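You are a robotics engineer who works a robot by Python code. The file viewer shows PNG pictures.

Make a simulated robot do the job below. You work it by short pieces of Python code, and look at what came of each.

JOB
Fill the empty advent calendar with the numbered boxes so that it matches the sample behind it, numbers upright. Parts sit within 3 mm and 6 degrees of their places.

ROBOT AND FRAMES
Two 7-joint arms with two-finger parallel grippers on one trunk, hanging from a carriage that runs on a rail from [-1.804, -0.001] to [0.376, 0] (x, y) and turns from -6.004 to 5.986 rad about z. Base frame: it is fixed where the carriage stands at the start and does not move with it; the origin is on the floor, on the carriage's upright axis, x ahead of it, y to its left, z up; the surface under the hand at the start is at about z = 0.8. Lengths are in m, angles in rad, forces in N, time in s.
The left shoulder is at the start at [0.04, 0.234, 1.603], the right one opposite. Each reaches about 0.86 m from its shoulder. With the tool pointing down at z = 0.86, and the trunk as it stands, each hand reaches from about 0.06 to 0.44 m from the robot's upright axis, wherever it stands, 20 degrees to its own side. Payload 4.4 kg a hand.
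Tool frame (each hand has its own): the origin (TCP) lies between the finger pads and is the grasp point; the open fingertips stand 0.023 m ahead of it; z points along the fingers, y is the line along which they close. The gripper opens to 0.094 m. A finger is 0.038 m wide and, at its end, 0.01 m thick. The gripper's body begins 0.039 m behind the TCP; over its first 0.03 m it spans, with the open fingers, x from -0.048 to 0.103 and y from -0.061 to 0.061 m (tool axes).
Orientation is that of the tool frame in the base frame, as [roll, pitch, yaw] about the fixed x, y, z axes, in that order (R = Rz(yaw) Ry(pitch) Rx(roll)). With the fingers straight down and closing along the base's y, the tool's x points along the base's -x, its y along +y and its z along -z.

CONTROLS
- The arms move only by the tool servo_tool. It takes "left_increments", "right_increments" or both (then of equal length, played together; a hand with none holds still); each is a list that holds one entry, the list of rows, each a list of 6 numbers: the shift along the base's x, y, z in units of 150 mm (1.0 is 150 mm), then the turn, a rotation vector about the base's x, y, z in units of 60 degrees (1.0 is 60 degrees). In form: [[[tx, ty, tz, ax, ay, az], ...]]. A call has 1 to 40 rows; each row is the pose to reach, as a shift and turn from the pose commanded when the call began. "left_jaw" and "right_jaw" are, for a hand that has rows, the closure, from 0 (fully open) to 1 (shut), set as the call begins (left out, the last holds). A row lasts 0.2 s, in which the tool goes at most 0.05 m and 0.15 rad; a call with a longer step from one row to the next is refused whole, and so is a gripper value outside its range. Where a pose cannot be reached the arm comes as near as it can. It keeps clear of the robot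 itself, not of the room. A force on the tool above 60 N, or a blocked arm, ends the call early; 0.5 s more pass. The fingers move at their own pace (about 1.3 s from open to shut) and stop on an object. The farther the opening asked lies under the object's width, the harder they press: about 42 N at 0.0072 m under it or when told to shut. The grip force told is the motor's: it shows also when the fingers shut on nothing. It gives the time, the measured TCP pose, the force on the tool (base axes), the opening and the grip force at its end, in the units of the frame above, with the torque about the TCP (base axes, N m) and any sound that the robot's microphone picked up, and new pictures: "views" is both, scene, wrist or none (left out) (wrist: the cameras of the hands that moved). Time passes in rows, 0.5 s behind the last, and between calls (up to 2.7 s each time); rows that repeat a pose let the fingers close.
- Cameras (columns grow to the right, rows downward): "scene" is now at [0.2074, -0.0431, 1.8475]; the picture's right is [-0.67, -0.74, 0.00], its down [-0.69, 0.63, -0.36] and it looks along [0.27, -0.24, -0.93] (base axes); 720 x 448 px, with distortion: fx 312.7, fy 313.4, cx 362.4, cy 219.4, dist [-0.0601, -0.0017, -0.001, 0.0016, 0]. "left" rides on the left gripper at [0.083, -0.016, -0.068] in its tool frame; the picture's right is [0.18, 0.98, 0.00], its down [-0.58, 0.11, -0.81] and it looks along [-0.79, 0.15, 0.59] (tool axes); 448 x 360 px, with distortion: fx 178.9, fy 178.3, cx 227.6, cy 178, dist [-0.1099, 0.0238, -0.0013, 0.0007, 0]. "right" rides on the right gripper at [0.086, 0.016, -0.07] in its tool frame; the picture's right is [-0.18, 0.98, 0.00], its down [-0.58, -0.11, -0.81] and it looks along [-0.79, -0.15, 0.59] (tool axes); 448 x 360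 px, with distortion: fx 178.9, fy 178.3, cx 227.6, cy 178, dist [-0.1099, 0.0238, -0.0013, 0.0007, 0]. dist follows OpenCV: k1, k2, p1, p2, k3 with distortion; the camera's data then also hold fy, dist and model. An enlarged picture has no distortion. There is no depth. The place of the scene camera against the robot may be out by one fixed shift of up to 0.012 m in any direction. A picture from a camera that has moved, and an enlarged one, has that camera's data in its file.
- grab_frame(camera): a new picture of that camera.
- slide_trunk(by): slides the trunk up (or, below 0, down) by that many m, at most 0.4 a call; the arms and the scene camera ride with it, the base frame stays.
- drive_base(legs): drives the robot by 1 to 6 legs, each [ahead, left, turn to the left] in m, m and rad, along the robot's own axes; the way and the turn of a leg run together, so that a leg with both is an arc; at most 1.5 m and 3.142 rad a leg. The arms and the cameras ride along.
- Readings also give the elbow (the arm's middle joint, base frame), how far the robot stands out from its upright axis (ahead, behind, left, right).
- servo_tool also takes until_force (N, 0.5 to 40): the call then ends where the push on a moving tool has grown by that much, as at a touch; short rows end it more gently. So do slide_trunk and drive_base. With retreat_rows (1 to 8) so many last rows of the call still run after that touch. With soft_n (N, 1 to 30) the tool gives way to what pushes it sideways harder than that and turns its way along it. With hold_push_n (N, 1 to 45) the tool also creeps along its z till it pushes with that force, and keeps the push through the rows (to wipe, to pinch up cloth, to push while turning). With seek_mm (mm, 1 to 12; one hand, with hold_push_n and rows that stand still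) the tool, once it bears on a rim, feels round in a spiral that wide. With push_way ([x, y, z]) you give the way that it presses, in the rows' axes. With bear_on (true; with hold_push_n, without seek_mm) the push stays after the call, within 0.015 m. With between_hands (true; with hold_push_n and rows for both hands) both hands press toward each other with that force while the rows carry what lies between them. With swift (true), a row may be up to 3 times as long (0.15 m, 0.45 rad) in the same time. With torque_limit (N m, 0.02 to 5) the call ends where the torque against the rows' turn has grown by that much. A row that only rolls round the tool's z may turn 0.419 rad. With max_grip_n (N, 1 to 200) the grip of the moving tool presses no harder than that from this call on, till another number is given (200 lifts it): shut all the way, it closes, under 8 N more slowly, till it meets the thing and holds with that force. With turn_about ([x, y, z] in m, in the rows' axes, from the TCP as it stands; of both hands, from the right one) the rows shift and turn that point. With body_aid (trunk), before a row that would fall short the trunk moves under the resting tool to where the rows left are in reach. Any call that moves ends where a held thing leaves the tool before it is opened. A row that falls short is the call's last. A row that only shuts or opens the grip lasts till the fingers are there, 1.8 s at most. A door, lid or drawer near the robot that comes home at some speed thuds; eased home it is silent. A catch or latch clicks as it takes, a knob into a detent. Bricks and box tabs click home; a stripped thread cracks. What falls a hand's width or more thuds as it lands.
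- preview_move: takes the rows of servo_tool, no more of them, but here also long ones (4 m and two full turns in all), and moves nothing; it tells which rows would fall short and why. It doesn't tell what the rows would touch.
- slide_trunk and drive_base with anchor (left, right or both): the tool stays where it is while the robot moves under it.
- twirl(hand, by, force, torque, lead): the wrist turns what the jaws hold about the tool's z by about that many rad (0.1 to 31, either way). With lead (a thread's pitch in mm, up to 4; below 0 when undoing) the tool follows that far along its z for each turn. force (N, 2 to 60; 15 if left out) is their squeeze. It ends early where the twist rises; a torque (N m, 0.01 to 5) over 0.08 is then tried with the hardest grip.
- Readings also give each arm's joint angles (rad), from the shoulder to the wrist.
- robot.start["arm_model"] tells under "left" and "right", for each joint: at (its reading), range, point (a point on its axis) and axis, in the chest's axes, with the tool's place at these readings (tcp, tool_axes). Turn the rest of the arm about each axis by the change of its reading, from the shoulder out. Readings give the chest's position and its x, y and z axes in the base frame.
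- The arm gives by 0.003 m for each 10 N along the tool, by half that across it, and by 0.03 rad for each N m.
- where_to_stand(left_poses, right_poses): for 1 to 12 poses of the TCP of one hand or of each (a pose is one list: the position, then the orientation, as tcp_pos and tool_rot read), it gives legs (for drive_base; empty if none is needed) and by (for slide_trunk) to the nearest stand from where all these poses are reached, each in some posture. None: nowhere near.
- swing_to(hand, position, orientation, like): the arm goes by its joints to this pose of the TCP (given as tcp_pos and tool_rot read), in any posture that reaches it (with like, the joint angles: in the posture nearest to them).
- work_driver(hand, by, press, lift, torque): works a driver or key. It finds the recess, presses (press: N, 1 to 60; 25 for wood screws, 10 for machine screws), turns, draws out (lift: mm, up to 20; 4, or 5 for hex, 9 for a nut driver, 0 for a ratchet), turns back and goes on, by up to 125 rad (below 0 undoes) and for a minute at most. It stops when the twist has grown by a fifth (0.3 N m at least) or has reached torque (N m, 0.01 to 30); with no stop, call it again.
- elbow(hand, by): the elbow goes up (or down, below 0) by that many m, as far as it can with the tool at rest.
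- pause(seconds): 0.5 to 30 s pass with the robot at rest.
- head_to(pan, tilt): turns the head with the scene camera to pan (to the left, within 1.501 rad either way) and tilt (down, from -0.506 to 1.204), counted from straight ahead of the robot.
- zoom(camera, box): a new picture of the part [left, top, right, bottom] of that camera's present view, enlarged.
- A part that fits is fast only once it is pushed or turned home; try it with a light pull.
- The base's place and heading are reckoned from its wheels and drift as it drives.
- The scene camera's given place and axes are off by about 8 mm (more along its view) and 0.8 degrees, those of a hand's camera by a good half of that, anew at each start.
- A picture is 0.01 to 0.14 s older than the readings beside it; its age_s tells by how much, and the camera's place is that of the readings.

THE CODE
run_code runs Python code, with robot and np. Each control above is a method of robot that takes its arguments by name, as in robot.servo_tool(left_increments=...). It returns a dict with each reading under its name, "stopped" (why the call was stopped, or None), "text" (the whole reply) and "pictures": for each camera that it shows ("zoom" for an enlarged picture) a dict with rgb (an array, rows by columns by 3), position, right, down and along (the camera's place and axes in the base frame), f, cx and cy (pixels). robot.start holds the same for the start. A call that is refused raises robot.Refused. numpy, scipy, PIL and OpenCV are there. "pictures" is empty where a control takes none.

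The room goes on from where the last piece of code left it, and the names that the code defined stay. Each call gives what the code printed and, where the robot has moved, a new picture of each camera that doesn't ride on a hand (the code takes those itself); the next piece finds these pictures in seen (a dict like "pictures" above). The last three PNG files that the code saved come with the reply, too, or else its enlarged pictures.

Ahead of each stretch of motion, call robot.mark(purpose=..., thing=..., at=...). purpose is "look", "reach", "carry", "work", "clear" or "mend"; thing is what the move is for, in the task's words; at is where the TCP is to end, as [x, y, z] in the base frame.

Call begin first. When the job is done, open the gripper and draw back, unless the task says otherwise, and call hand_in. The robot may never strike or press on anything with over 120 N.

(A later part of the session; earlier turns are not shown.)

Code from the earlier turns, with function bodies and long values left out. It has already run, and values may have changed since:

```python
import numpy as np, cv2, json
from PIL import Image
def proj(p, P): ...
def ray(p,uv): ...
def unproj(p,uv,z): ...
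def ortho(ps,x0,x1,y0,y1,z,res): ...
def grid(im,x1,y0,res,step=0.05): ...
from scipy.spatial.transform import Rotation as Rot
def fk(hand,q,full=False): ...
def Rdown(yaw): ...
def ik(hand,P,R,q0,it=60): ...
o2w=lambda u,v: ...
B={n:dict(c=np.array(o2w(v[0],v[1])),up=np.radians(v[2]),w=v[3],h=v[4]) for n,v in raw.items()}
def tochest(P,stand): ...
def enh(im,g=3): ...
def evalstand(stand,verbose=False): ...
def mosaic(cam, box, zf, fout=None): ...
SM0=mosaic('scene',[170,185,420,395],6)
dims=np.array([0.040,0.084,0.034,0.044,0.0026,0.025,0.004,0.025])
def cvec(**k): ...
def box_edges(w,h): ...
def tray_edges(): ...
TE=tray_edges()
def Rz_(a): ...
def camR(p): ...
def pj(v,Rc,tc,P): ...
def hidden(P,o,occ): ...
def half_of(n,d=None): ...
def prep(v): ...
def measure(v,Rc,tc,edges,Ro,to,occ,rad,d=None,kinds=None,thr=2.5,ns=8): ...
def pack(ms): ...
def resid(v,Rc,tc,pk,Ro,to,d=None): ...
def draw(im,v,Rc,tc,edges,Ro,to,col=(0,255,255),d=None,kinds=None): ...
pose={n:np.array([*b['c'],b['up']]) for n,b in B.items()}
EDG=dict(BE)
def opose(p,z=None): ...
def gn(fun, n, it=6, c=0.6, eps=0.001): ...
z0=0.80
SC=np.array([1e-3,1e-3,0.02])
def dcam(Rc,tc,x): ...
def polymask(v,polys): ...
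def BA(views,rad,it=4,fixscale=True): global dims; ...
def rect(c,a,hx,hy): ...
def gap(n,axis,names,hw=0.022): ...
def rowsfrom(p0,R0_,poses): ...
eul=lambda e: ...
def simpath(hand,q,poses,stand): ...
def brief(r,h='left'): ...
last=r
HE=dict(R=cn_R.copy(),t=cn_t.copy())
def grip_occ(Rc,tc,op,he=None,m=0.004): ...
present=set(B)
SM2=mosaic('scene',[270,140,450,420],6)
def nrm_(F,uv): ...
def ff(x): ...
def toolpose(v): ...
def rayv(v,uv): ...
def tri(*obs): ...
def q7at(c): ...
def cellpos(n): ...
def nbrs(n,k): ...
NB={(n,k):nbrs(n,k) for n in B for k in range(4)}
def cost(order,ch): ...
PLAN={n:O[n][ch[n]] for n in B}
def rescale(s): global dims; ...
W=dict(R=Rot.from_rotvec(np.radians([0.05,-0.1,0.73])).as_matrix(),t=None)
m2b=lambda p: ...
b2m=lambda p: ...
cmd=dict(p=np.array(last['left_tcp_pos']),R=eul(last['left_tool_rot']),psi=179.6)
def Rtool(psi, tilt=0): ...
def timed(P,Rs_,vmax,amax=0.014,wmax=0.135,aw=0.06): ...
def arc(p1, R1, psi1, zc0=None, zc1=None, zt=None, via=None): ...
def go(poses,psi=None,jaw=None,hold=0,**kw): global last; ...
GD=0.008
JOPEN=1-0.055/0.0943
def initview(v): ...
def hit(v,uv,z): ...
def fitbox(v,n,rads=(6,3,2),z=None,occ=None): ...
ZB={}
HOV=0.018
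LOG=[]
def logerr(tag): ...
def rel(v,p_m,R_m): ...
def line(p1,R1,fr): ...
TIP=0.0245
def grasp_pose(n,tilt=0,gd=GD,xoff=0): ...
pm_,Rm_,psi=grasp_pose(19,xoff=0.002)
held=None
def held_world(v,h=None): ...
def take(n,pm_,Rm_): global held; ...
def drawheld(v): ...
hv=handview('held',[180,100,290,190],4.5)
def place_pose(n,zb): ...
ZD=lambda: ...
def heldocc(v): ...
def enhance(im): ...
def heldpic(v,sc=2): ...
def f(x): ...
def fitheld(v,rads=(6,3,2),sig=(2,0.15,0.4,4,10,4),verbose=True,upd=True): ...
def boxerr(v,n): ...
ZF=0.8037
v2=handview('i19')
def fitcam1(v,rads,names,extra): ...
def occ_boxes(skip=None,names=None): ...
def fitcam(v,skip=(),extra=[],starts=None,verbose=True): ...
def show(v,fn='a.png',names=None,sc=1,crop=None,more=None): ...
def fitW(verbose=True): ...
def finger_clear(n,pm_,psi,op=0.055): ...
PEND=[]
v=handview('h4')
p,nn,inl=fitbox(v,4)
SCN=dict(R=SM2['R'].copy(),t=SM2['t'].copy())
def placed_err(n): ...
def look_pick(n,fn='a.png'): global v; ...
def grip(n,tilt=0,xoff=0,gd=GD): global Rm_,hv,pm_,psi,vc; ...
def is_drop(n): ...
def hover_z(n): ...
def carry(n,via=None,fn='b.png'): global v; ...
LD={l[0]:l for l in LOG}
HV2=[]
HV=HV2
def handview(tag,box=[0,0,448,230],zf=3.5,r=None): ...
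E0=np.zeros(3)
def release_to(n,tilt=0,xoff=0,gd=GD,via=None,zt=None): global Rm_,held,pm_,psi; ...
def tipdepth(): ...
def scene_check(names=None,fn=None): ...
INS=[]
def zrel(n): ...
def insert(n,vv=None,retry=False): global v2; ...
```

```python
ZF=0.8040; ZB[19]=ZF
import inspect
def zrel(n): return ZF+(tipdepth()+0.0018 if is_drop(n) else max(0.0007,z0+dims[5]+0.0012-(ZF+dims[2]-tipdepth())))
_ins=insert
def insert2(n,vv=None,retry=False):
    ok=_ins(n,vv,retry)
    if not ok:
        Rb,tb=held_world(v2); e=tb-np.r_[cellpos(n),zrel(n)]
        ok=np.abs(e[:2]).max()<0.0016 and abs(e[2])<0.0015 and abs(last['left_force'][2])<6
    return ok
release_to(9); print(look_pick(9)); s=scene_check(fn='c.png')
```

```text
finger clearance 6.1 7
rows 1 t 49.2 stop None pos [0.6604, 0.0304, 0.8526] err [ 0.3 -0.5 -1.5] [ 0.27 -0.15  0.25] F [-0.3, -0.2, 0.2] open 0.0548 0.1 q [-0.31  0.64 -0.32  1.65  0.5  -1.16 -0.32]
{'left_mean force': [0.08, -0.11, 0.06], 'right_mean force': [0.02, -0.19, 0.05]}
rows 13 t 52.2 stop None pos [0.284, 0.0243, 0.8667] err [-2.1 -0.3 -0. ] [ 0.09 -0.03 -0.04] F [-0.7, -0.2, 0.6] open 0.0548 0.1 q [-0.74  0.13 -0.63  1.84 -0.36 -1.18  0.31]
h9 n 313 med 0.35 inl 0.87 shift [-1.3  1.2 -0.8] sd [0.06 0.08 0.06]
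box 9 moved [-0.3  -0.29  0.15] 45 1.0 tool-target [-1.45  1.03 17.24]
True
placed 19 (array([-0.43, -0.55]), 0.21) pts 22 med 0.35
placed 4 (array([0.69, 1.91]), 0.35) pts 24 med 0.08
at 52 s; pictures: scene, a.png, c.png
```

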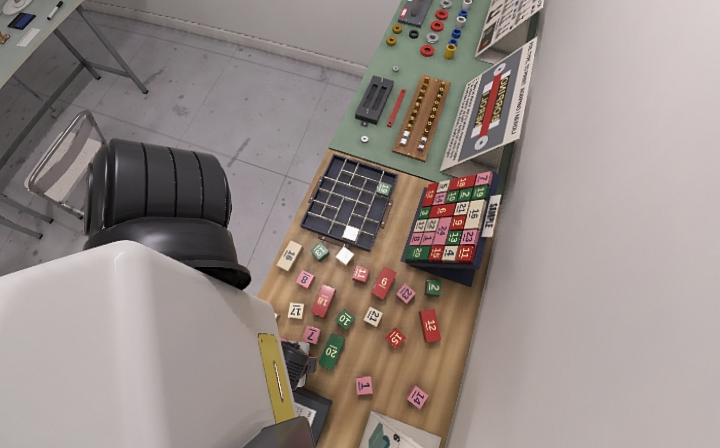

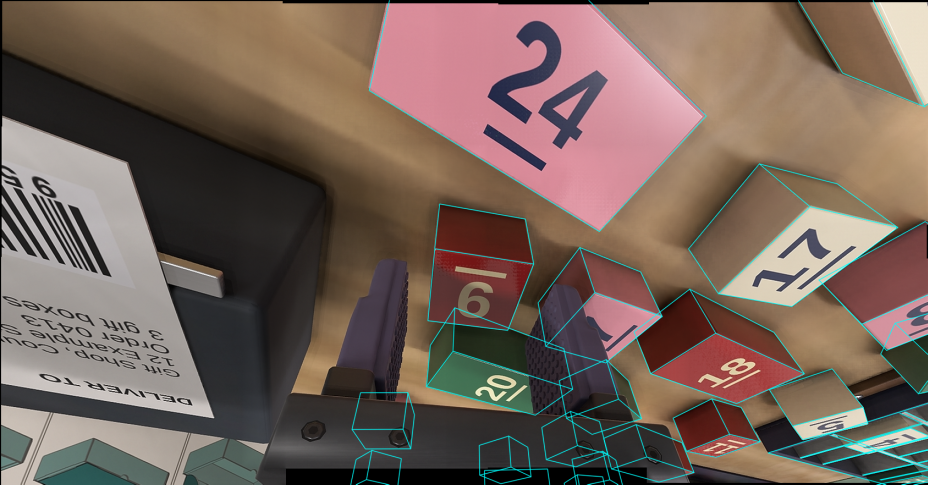

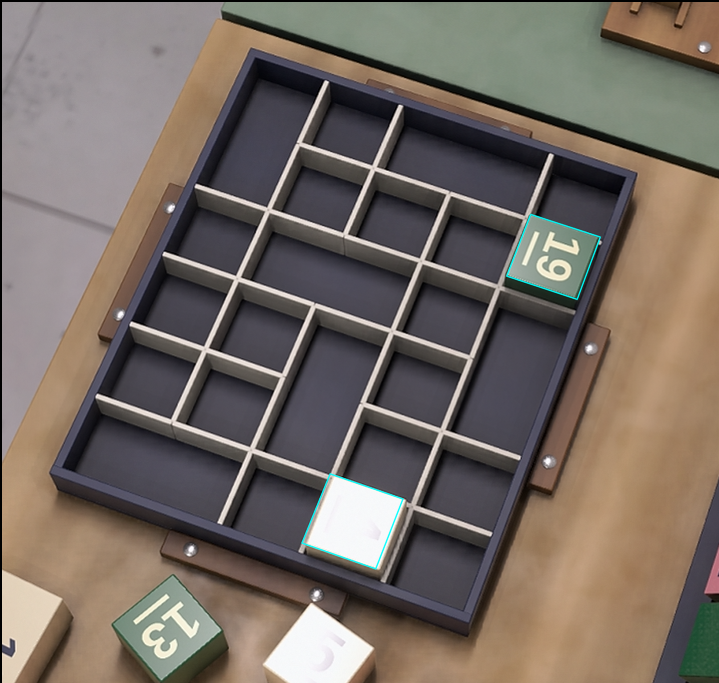

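```python
print('label corner',tri((v,(127/0.55,161/0.55)),(SM0,(1065,1131))),'far label corner',tri((v,(213/0.55,417/0.55)),(SM0,(1243,958))))
pose[4]=np.r_[cellpos(4)+[0.0003,-0.0002],pose['T'][2]]; PEND[:]=[4,19]
def refine_placed(v,extra=[],verbose=True):
    go_=grip_occ(v['R'],v['t'],v['open'])+extra
    for n in list(ZB):
        if np.linalg.norm(pose[n][:2]-v['t'][:2])>0.2: continue
        p=pose[n].copy(); ok=True
        for rad in (6,3,2.5):
            ms=measure(v,v['R'],v['t'],EDG[n],*opose(p,ZF),occ_boxes(n,present)+go_,rad,kinds=('top',),thr=2); pk=pack(ms)
            if pk is None or len(ms)<3: ok=False; break
            x,r,C=gn(lambda x:(resid(v,v['R'],v['t'],pk,*opose(p+x*SC,ZF)),x*0.3),3,c=1.2); p=p+x*SC
        if ok and (np.abs(r)<1.5).sum()>=22 and np.abs(p[:2]-cellpos(n)).max()<0.0016:
            if n in PEND: pose[n]=p; PEND.remove(n); print('placed',n,placed_err(n),int((np.abs(r)<1.5).sum()))
            elif v['sd'][:3].max()<0.12: pose[n]=0.7*pose[n]+0.3*p
def release_to(n,tilt=0,xoff=0,gd=GD,via=None,zt=None):
    global held,pm_,Rm_,psi
    m=held['n']; Rb,tb=held_world(v2); pose[m]=np.r_[tb[:2],np.arctan2(Rb[1,0],Rb[0,0])]; ZB[m]=ZF; held=None; PEND.append(m); present.add(m)
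    pm_,Rm_,psi=grasp_pose(n,tilt,gd,xoff); d,m2=finger_clear(n,pm_,psi); print('finger clearance',round(d*1000,1),m2); assert d>0.003
    robot.mark(purpose='clear',thing='box %d'%m,at=(cmd['p']+[0,0,0.03]).tolist())
    r=go([(cmd['p'],cmd['R'])],jaw=JOPEN); assert r['left_opening']>0.05
    robot.mark(purpose='reach',thing='box %d'%n,at=m2b(pm_).tolist())
    ph=m2b(pm_+[0,0,HOV])
    ps=arc(ph,W['R']@Rm_,psi,zc0=max(0.868,cmd['p'][2]+0.016),zc1=ph[2]+0.004,zt=zt or 0.888,via=via)
    r=go(ps,psi); logerr('h%d'%n); assert r['stopped'] is None; return r
def rel(v,p_m,R_m):
    Rt,tt=toolpose(v); dr=Rot.from_matrix(R_m@Rt.T).as_rotvec(); dr=np.where(np.abs(dr)<np.radians(0.8),0,dr)
    return cmd['p']+W['R']@(p_m-tt), Rot.from_rotvec(W['R']@dr).as_matrix()@cmd['R']
def carry(n,via=None,fn='b.png'):
    global v
    fitW(False)
    pp,Rp=place_pose(n,hover_z(n)); pe,_=place_pose(n,zrel(n))
    robot.mark(purpose='carry',thing='box %d'%n,at=m2b(pe).tolist())
    zc=m2b(place_pose(n,ZF+dims[2]+0.010)[0])[2]
    ps=arc(m2b(pp)+bias(n),W['R']@Rp,PLAN[n][1],zc0=cmd['p'][2]+0.04,zc1=zc,zt=zc+0.012,via=via)
    r=go(ps,PLAN[n][1],hold=1); logerr('p%d'%n); assert r['stopped'] is None and 0.036<r['left_opening']<0.0415
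    v=handview('p%d'%n); initview(v); fitcam(v,skip=PEND,extra=heldocc(v))
    h,inl=fitheld(v,(4,2.5,2),sig=(0.7,0.1,0.2,3,6,3),upd=False)
    e,a=boxerr(v,n); HV.append(v); refine_placed(v,heldocc(v))
    Rb,tb=held_world(v); BIAS.append((cellpos(n),PLAN[n][1],(cmd['p']+cmd['R']@held['t']),tb))
    if fn: show(v,fn,more=drawheld(v),sc=0.6)
    return np.abs(h['t']-held['t']).max()<0.0012 and inl>0.6 and v['sd'][:3].max()<0.35 and np.abs(e[:2]).max()<5
BIAS=[]
def bias(n):
    # what earlier placings with a like wrist turn lacked
    num=np.zeros(3); den=0.5
    for c,ps_,pb,tb in BIAS:
        w=np.exp(-(np.linalg.norm(c-cellpos(n))/0.15)**2)*(1 if abs(ps_-PLAN[n][1])<20 else 0.3); num+=w*(pb-m2b(tb)); den+=w
    return num/den
grip(9); ok=carry(9); print(ok)
```

```text
label corner (array([0.1949, 0.0681, 0.8734]), [0.1, 0.1]) far label corner (array([ 0.1938, -0.0458,  0.8752]), [0.2, 0.2])
rows 4 t 53.3 stop None pos [0.2866, 0.0225, 0.8478] err [-0.7 -0.8 -1.7] [ 0.09 -0.03 -0.1 ] F [-0.1, -0.2, 0.8] open 0.0548 0.0 q [-0.71  0.12 -0.62  1.78 -0.35 -1.14  0.31]
rows 1 t 55.1 stop None pos [0.2866, 0.0225, 0.8477] err [-0.7 -0.8 -1.8] [-0.02 -0.06 -0.04] F [0.0, 0.2, 0.9] open 0.0391 11.7 q [-0.71  0.12 -0.62  1.78 -0.35 -1.14  0.31]
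{'left_mean force': [0.14, -0.11, 0.14], 'right_mean force': [-0.07, 0.08, -0.04]}
c9 n 192 med 0.35 inl 0.9 shift [ 0.3 -0.  -0.5] sd [0.04 0.08 0.05]
tool-target [ 1.66 -1.12  0.3 ] [ 0.04 -0.13 -0.35]
held 9 pts 43 med 0.68 inl 0.98 bottom [ 1.11 -0.25 50.25] rot [ 0.06 -0.28 -0.06] depth 7.6
expected bottom [ 1.49 -0.1  50.16]
rows 18 t 59.0 stop None pos [0.7492, 0.0287, 0.8817] err [-1.4 -1.4  0.2] [-0.16 -0.07  0.17] F [-0.2, 0.2, 0.2] open 0.0391 12.7 q [-0.2   0.7  -0.24  1.55  0.65 -1.2  -0.48]
p9 n 385 med 0.26 inl 0.96 shift [-1.1 -0.5  1.4] sd [0.04 0.04 0.04]
held 9 pts 44 med 0.52 inl 0.89 bottom [ 1.22 -0.27 50.28] rot [ 0.06 -0.2  -0.06] depth 7.6
box-cell mm [-0.45 -0.26  7.34] [ 0.06 -0.13  0.21]
placed 4 (array([0.26, 0.25]), 0.41) 23
True
at 59 s; pictures: scene, b.png
```

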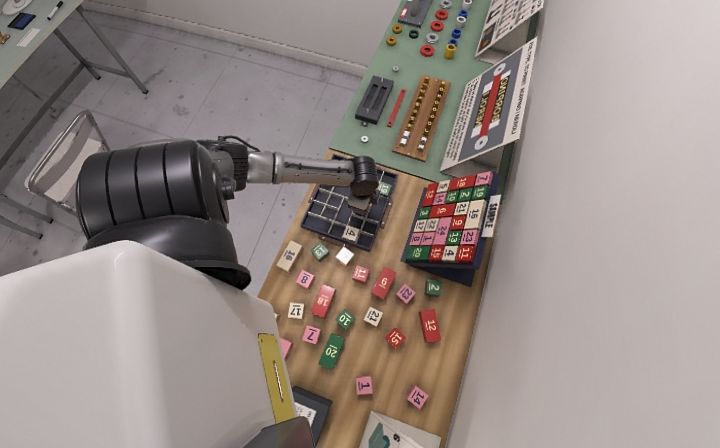

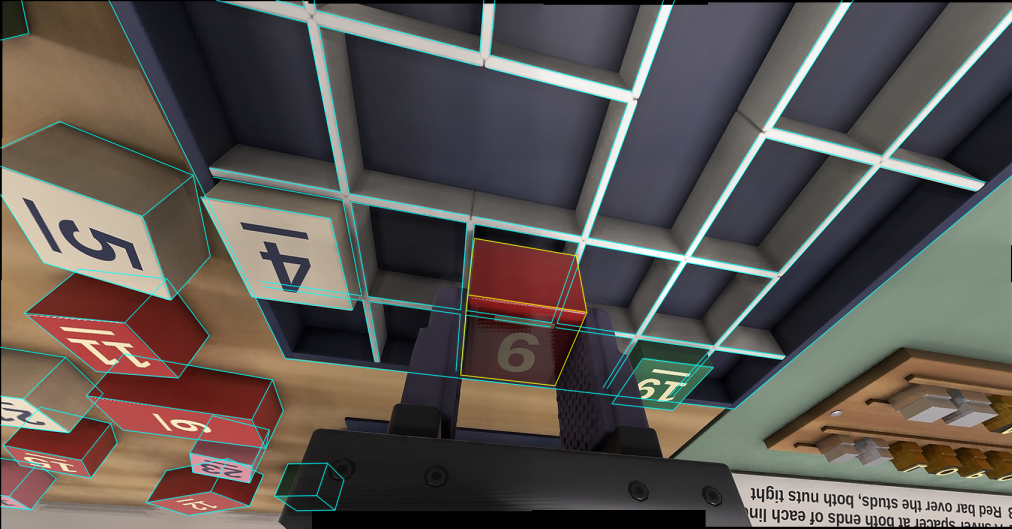

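```python
def grip(n,tilt=0,xoff=0,gd=GD):
    global pm_,Rm_,psi,hv,vc
    old=pm_.copy(); pm_,Rm_,psi=grasp_pose(n,tilt,gd,xoff); p1,R1=rel(v,pm_,Rm_)
    p1=0.3*p1+0.7*(cmd['p']+W['R']@(pm_-old-[0,0,HOV]))
    r=go(line(p1,R1,[(0.7,0.25),(1,0.5),(1,0.78),(1,1)]),psi,until_force=5)
    assert r['stopped'] is None
    r=go([(cmd['p'],cmd['R'])],jaw=1,max_grip_n=15); logerr('c%d'%n)
    assert 0.036<r['left_opening']<0.0415
    vc=handview('c%d'%n); initview(vc); fitcam(vc,skip=[n]+PEND,extra=occ_boxes(None,[n]),starts=[(0,0,0),(1.5,1.5,0),(-1.5,-1.5,0)])
    Rt,tt=toolpose(vc); print('tool-target',np.round((tt-pm_)*1000,2),np.round(np.degrees(Rot.from_matrix(Rt@Rm_.T).as_rotvec()),2))
    if vc['sd'][:3].max()<0.15: HV.append(vc)
    take(n,pm_,Rm_); t=Rt.T@(np.array([*pose[n][:2],z0])-tt); t[1]=-0.0001; held['t']=t
    hv=handview('held',[165,60,305,205] if B[n]['w']*B[n]['h']==2 else [180,100,290,190],4.5)
    h,inl=fitheld(hv,(5,3,2),sig=(1,0.15,0.3,6,8,6)); print('expected bottom',np.round(t*1000,2)); assert inl>0.7
HV[:]=[u for u in HV if not u['tag'].startswith('h')]
def look_pick(n,fn='a.png'):
    global v
    v=handview('h%d'%n); initview(v); fitcam(v,skip=[n]+PEND); p,nn,inl=fitbox(v,n); d=(p-pose[n])/SC
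    Rt,tt=toolpose(v); print('box',n,'moved',np.round(d,2),nn,round(inl,2),'tool-target',np.round((tt-pm_)*1000,2))
    ok=nn>=18 and inl>0.75 and np.abs(d).max()<2 and v['sd'][:3].max()<0.5
    if fn: show(v,fn,sc=0.5 if ok else 1)
    if ok: pose[n]=p
    return ok
assert insert2(9)
release_to(11); assert look_pick(11); grip(11); print(carry(11))
```

```text
insert 9 seat 0.7 [  0.5   0.2 -28.2]
rows 7 t 60.4 stop stopped in row 4 (left hand): the force on the tool changed by as much as was asked; the commanded pose now lies on the row's line, as far along as the tool got pos [0.75, 0.0299, 0.8731] err [-1.1 -0.4 19.7] [-0.16 -0.07  0.17] F [-0.7, 0.3, -0.4] open 0.0391 12.0 q [-0.19  0.7  -0.25  1.52  0.65 -1.18 -0.49]
{'stopped in row 4 (left hand)': "the force on the tool changed by as much as was asked; the commanded pose now lies on the row's line, as far along as the tool got"}
i9 n 352 med 0.32 inl 0.9 shift [-0.2  0.3  2.1] sd [0.04 0.04 0.04]
box-cell mm [ 1.06  0.84 -0.43] [ 0.1  -0.17  0.24]
held 9 pts 38 med 0.25 inl 0.89 bottom [ 0.73 -0.25 50.22] rot [ 0.05 -0.23 -0.05] depth 7.6
Traceback (most recent call last):
  File "code42", line 25, in <module>
    assert insert2(9)
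           ~~~~~~~^^^
AssertionError
at 60 s; pictures: scene, a.png
```

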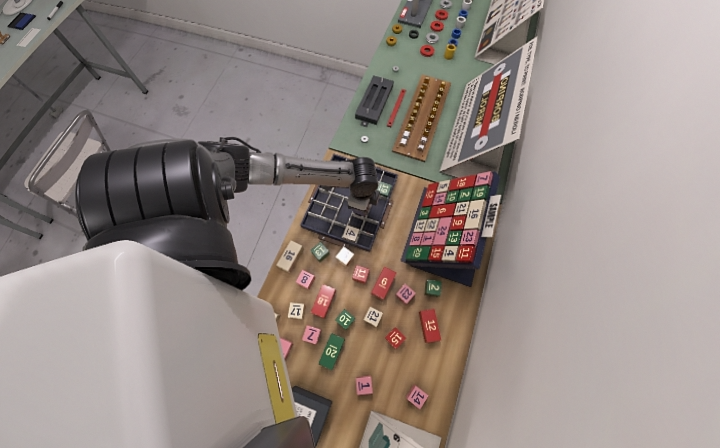

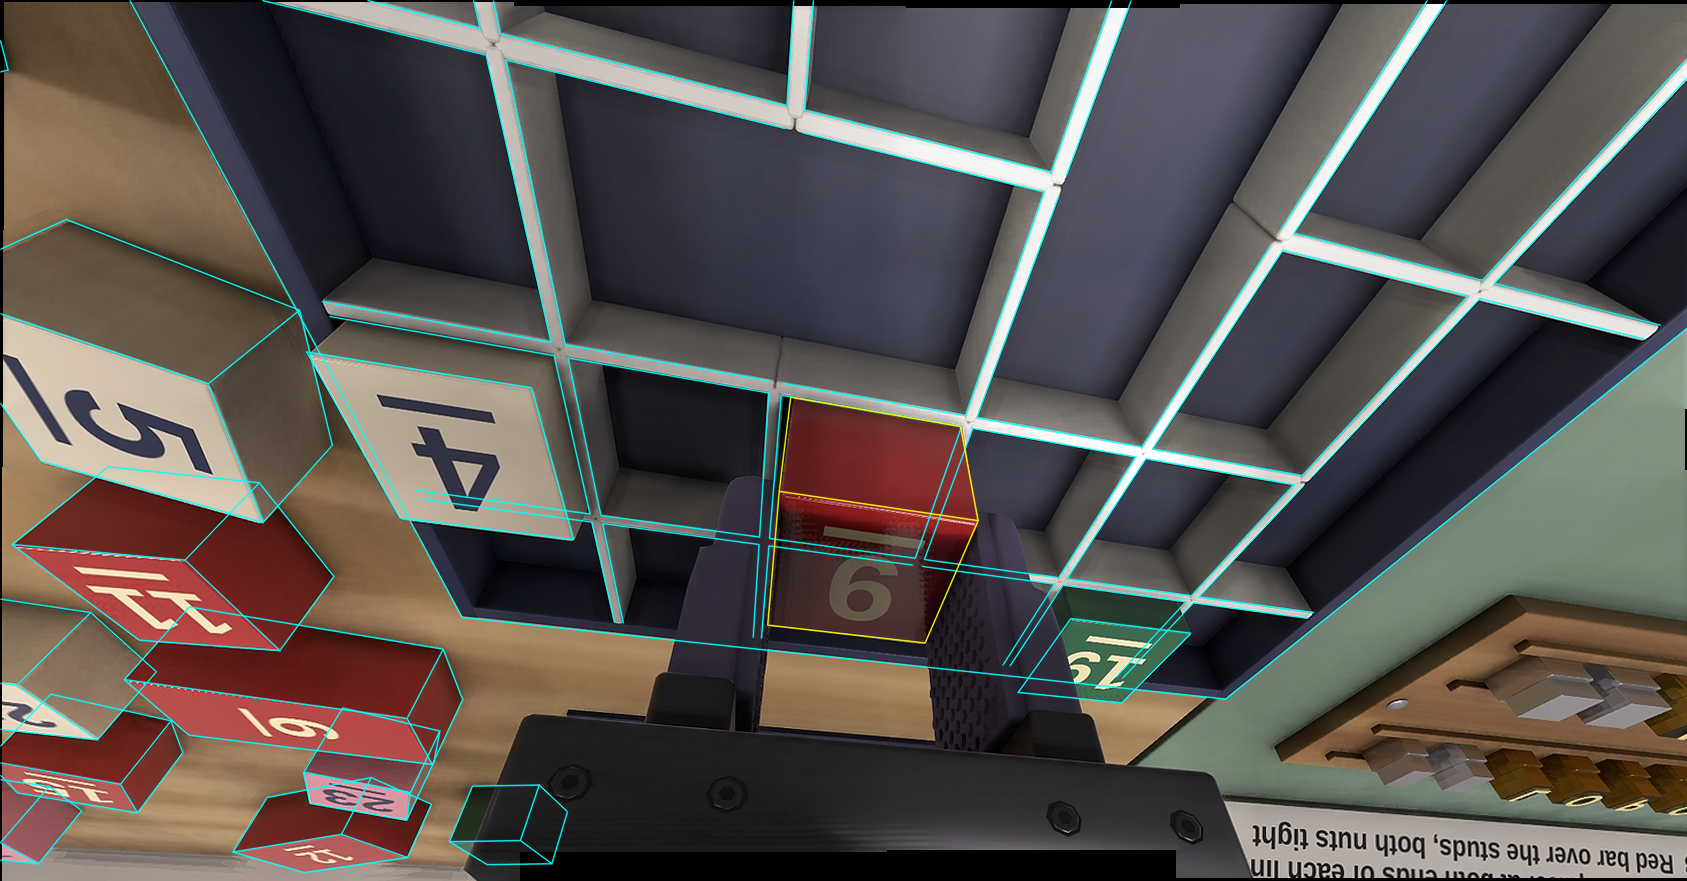

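```python
robot.mark(purpose='carry',thing='box 9',at=m2b(place_pose(9,ZF)[0]).tolist())
assert insert2(9,v2,retry=True)
release_to(11); assert look_pick(11); grip(11); print(carry(11))
def relook(n,sec=0.5):
    global v,last
    last=robot.pause(seconds=sec); print('t',last['clock'],last['left_tcp_pos'])
    u=handview('p%d'%n); u['R'],u['t']=v['R'].copy(),v['t'].copy(); fitcam(u,skip=PEND,extra=heldocc(u),starts=[(0,0,0)]); v=u; return boxerr(v,n)
relook(11); relook(11)
```

```text
insert 9 seat 0.7 [ -1.   -0.9 -20.4]
rows 7 t 61.7 stop stopped in row 4 (left hand): the force on the tool changed by as much as was asked; the commanded pose now lies on the row's line, as far along as the tool got pos [0.7491, 0.0285, 0.8722] err [-0.9 -0.9 17.5] [-0.16 -0.07  0.17] F [-0.5, -0.2, -0.5] open 0.0391 11.8 q [-0.19  0.7  -0.25  1.52  0.65 -1.19 -0.48]
{'stopped in row 4 (left hand)': "the force on the tool changed by as much as was asked; the commanded pose now lies on the row's line, as far along as the tool got"}
i9 n 373 med 0.35 inl 0.9 shift [ 0.3 -0.4  2.4] sd [0.04 0.04 0.04]
box-cell mm [ 0.49 -0.69 -1.13] [ 0.13 -0.16  0.23]
held 9 pts 42 med 0.47 inl 0.93 bottom [ 0.83 -0.25 50.19] rot [ 0.06 -0.16 -0.05] depth 7.7
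Traceback (most recent call last):
  File "code43", line 3, in <module>
    assert insert2(9,v2,retry=True)
           ~~~~~~~^^^^^^^^^^^^^^^^^
AssertionError
at 62 s; pictures: scene, a.png
```

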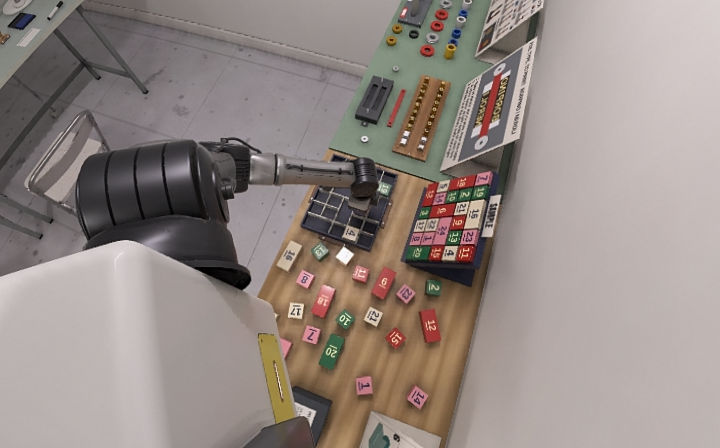

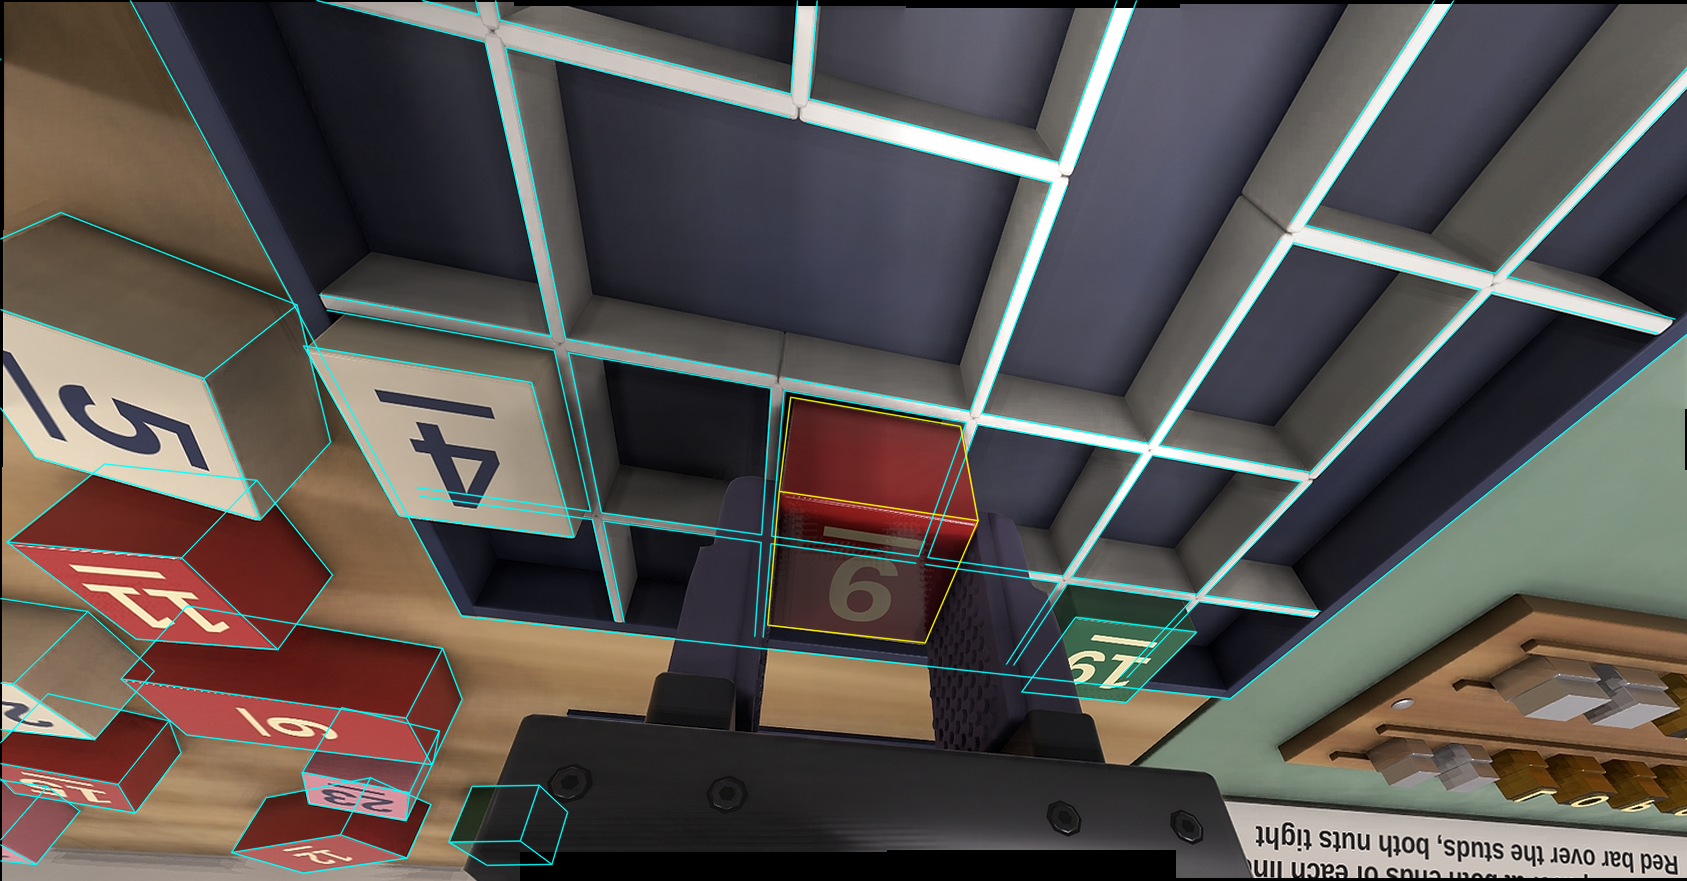

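```python
hz=handview('z',[185,98,280,178],5); hz['R'],hz['t']=v2['R'],v2['t']
def zoompic(u,sc=2.5):
    w=dict(u); w['f']*=sc; w['cx']=(u['cx']+.5)*sc-.5; w['cy']=(u['cy']+.5)*sc-.5
    im=cv2.resize(enhance(u['rgb']),None,fx=sc,fy=sc,interpolation=cv2.INTER_CUBIC); im0=im.copy()
    draw(im,w,HE['R'],HE['t'],EDG[held['n']],held['R'],held['t'],col=(255,255,0)); draw(im,w,u['R'],u['t'],TE,*opose(pose['T'])); return np.hstack([im0,im])
Image.fromarray(zoompic(hz,2)).save('a.png')
print(last['text'][:400])
# camera from the dividers alone
u=dict(v2); r_,C=fitcam1(u,(3,2),['T'],heldocc(v2)); print(len(r_),np.median(np.abs(r_))); boxerr(u,9)
```

```text
clock: 61.7
left_tcp_pos: [0.7491, 0.0285, 0.8722]
left_tool_rot: [3.138, -0.001, 1.575]
left_force: [-0.5, -0.2, -0.5]
left_wrist_torque: [-0.02, 0.03, -0.05]
left_opening: 0.0391
left_finger_force: 11.8
left_joint angles: [-0.19, 0.695, -0.25, 1.52, 0.648, -1.187, -0.485]
left_elbow: [0.5944, 0.2767, 1.1798]
right_tcp_pos: [0.0085, -0.1016, 0.9607]
right_tool_rot: [-3.06, -0.494, 2.074]
right_fo
234 0.15289054513690026
box-cell mm [ 0.58 -0.73 -0.96] [ 0.01 -0.08  0.33]
at 62 s; pictures: a.png
```

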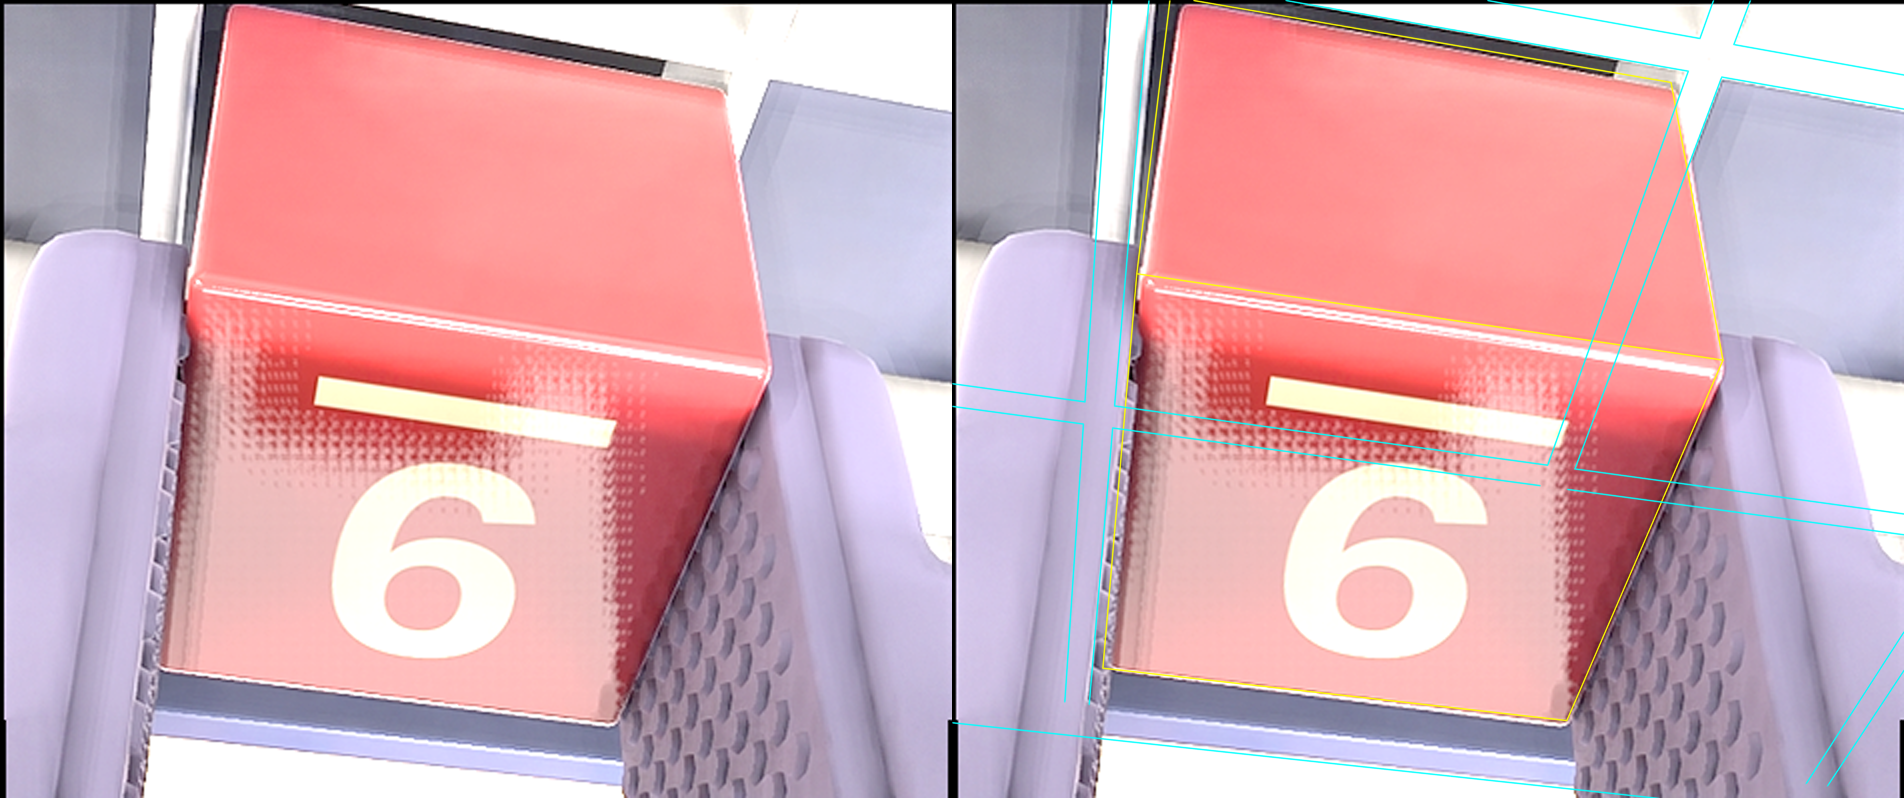

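```python
YH=0.0001
def fitheld2(v,verbose=True,upd=True,sig=1.5,rads=(5,2.5)):
    # shift of the held box along the tool's x, from its near bottom and far top outline (their rounding cancels)
    h=dict(held); n=h['n']; Rc,tc=HE['R'],HE['t']; occ=grip_occ(Rc,tc,0.0405,m=0.0); es=[]
    for e in EDG[n]:
        nx=(h['R']@np.array(e[2][-1],float))[0]
        if e[3]=='bot' and nx>0.8: es.append((0,e))
        if e[3]=='top' and nx<-0.8: es.append((1,e))
    ax=[h['R'][:,i]*np.sign(h['R'][0,i]) for i in (0,1) if abs(h['R'][0,i])>0.8][0]
    t0_=h['t'].copy()
    for rad in rads:
        off={}
        for i,e in es:
            pk=pack(measure(v,Rc,tc,[e],h['R'],h['t'],occ,rad*v['f']/590,ns=14,thr=1.2))
            if pk is None: continue
            r0=resid(v,Rc,tc,pk,h['R'],h['t']); r1=resid(v,Rc,tc,pk,h['R'],h['t']+ax*1e-3); d=-r0/(r1-r0)
            off[i]=(float(np.median(d)),float(np.median(np.abs(d-np.median(d)))),len(d))
        if not off: return h,False
        est=[(off[0][0]+BEV[0],0.65)] if 0 in off else []
        if 1 in off: est.append((off[1][0]-BEV[1],0.35))
        dx=sum(a*w for a,w in est)/sum(w for a,w in est); h['t']=h['t']+ax*dx*1e-3
    good=len(off)==2 and abs(est[0][0]-est[1][0])<0.8
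    if verbose: print('held',n,'x',round(h['t'][0]*1000,2),'was',round(t0_[0]*1000,2),{k:np.round(o,2).tolist() for k,o in off.items()},good)
    if upd and good: held.update(h)
    return h,good
BEV=[0.3,0.3]
held['t'][1]=YH; held['R']=held['R0'].copy()
fitheld2(hv,upd=False); fitheld2(v2,upd=False)
hz=handview('z',[175,85,290,190],4.5); fitheld2(hz)
boxerr(u,9)
```

```text
held 9 x 1.52 was 1.11 {0: [0.14, 0.03, 7.0], 1: [-0.51, 0.03, 14.0]} False
held 9 x 1.0 was 1.11 {1: [-0.56, 0.09, 12.0]} False
held 9 x 1.9 was 1.11 {0: [0.56, 0.03, 14.0], 1: [-1.1, 0.11, 10.0]} False
box-cell mm [ 0.94 -0.73 -0.96] [ 0.3  -0.15  0.28]
at 62 s; pictures: 385_zoom.png, 386_zoom.png, 387_zoom.png
```

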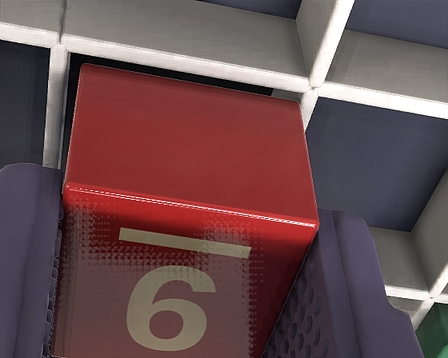

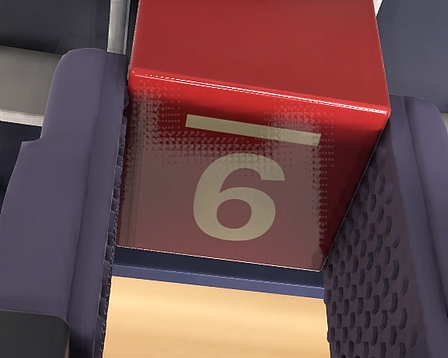

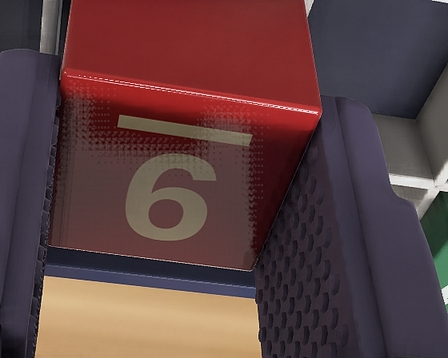

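```python
def strip(v,e,h,ax,rng=3.0):
    A=h['R']@(e[0]@dims)+h['t']; Bp=h['R']@(e[1]@dims)+h['t']
    ts=np.linspace(-0.05,1.05,330); ds=np.linspace(rng,-rng,241)*1e-3
    P=A[None,None]+(Bp-A)[None,None]*ts[None,:,None]+ds[:,None,None]*ax
    uv,_=pj(v,HE['R'],HE['t'],P); im=cv2.remap(enhance(v['rgb']),uv[...,0].astype(np.float32),uv[...,1].astype(np.float32),cv2.INTER_CUBIC)
    for k in range(0,241,40): im[k,:(40 if k==120 else 15)]=(0,0,255); im[k,-(40 if k==120 else 15):]=(0,0,255)
    return im
def strips(v,h=None):
    h=h or held; n=h['n']; out=[]; ax=[h['R'][:,i]*np.sign(h['R'][0,i]) for i in (0,1) if abs(h['R'][0,i])>0.8][0]
    nxs=lambda e:(h['R']@np.array(e[2][-1],float))[0]
    for kind,sg in (('bot',1),('top',1),('top',-1)):
        out.append(strip(v,[e for e in EDG[n] if e[3]==kind and nxs(e)*sg>0.8][0],h,ax))
    for e in EDG[n]:
        if e[3]=='ver' and (h['R']@(e[0]@dims))[0]>0: out.append(strip(v,e,h,np.array([0,1.,0])))
    return np.hstack([np.pad(o,((0,6),(0,6),(0,0))) for o in out])
print(held['t'],[(h_['R']@(e[0]@dims))[1] for h_ in [held] for e in EDG[9] if e[3]=='ver' and (h_['R']@(e[0]@dims))[0]>0])
Image.fromarray(np.vstack([strips(hv),strips(hz),strips(v)])).save('a.png')
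```

```text
[0.00111306 0.0001     0.05025237] [np.float64(0.019754760399954465), np.float64(-0.019754760399954472)]
at 62 s; pictures: a.png
```

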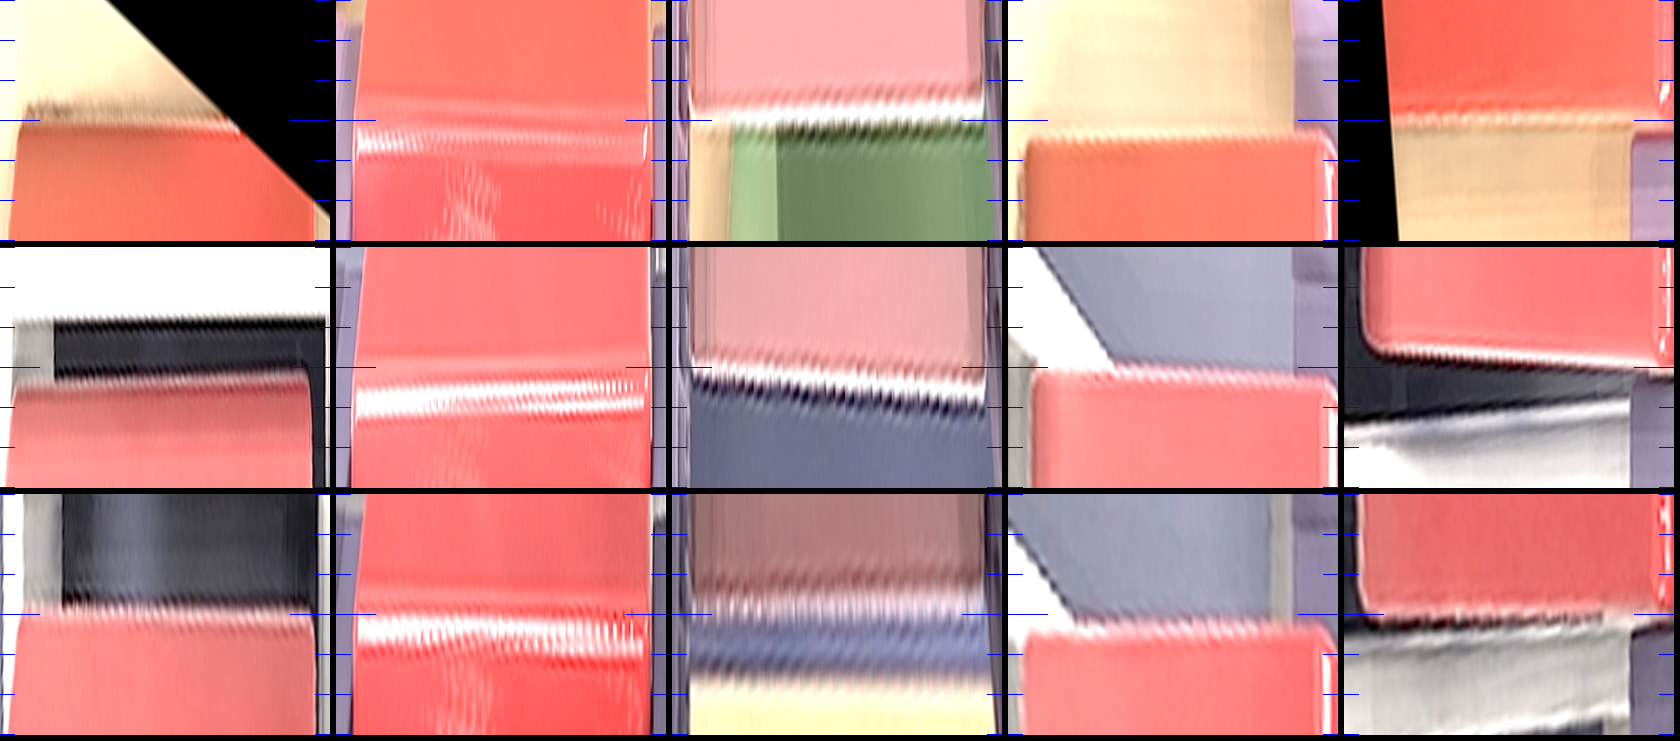

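```python
held['t']=np.array([0.0008,0.00015,0.05025]); fitheld(hz,(1.5,1.2),sig=(0.4,0.2,0.2,12,6,6)); e,a=boxerr(u,9)
assert insert2(9,u,retry=True)
release_to(11); assert look_pick(11); grip(11); print(carry(11))
def relook(n,sec=0.5):
    global v,last
    last=robot.pause(seconds=sec); print('t',last['clock'],last['left_tcp_pos'])
    u=handview('p%d'%n); u['R'],u['t']=v['R'].copy(),v['t'].copy(); fitcam(u,skip=PEND,extra=heldocc(u),starts=[(0,0,0)]); v=u; return boxerr(v,n)
relook(11); relook(11)
```

```text
held 9 pts 37 med 0.27 inl 1.0 bottom [ 0.83  0.18 50.23] rot [-0.09  0.06  0.04] depth 7.6
box-cell mm [ 1.02 -1.02 -0.94] [ 0.36 -0.24  0.24]
insert 9 seat 0.7 [ -1.    1.  -19.9]
rows 7 t 63.0 stop stopped in row 4 (left hand): the force on the tool changed by as much as was asked; the commanded pose now lies on the row's line, as far along as the tool got pos [0.749, 0.0299, 0.8718] err [-0.  -0.5 17.3] [-0.16 -0.07  0.17] F [0.4, -0.3, -0.4] open 0.0391 12.5 q [-0.19  0.7  -0.25  1.52  0.65 -1.18 -0.48]
{'stopped in row 4 (left hand)': "the force on the tool changed by as much as was asked; the commanded pose now lies on the row's line, as far along as the tool got"}
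i9 n 355 med 0.3 inl 0.92 shift [ 0.6 -0.1  2. ] sd [0.04 0.04 0.04]
box-cell mm [ 0.23  0.33 -1.81] [ 0.46 -0.33  0.15]
held 9 pts 36 med 0.16 inl 1.0 bottom [ 0.82  0.17 50.22] rot [-0.09  0.04  0.04] depth 7.6
Traceback (most recent call last):
  File "code47", line 3, in <module>
    assert insert2(9,u,retry=True)
           ~~~~~~~^^^^^^^^^^^^^^^^
AssertionError
at 63 s; pictures: scene, a.png
```

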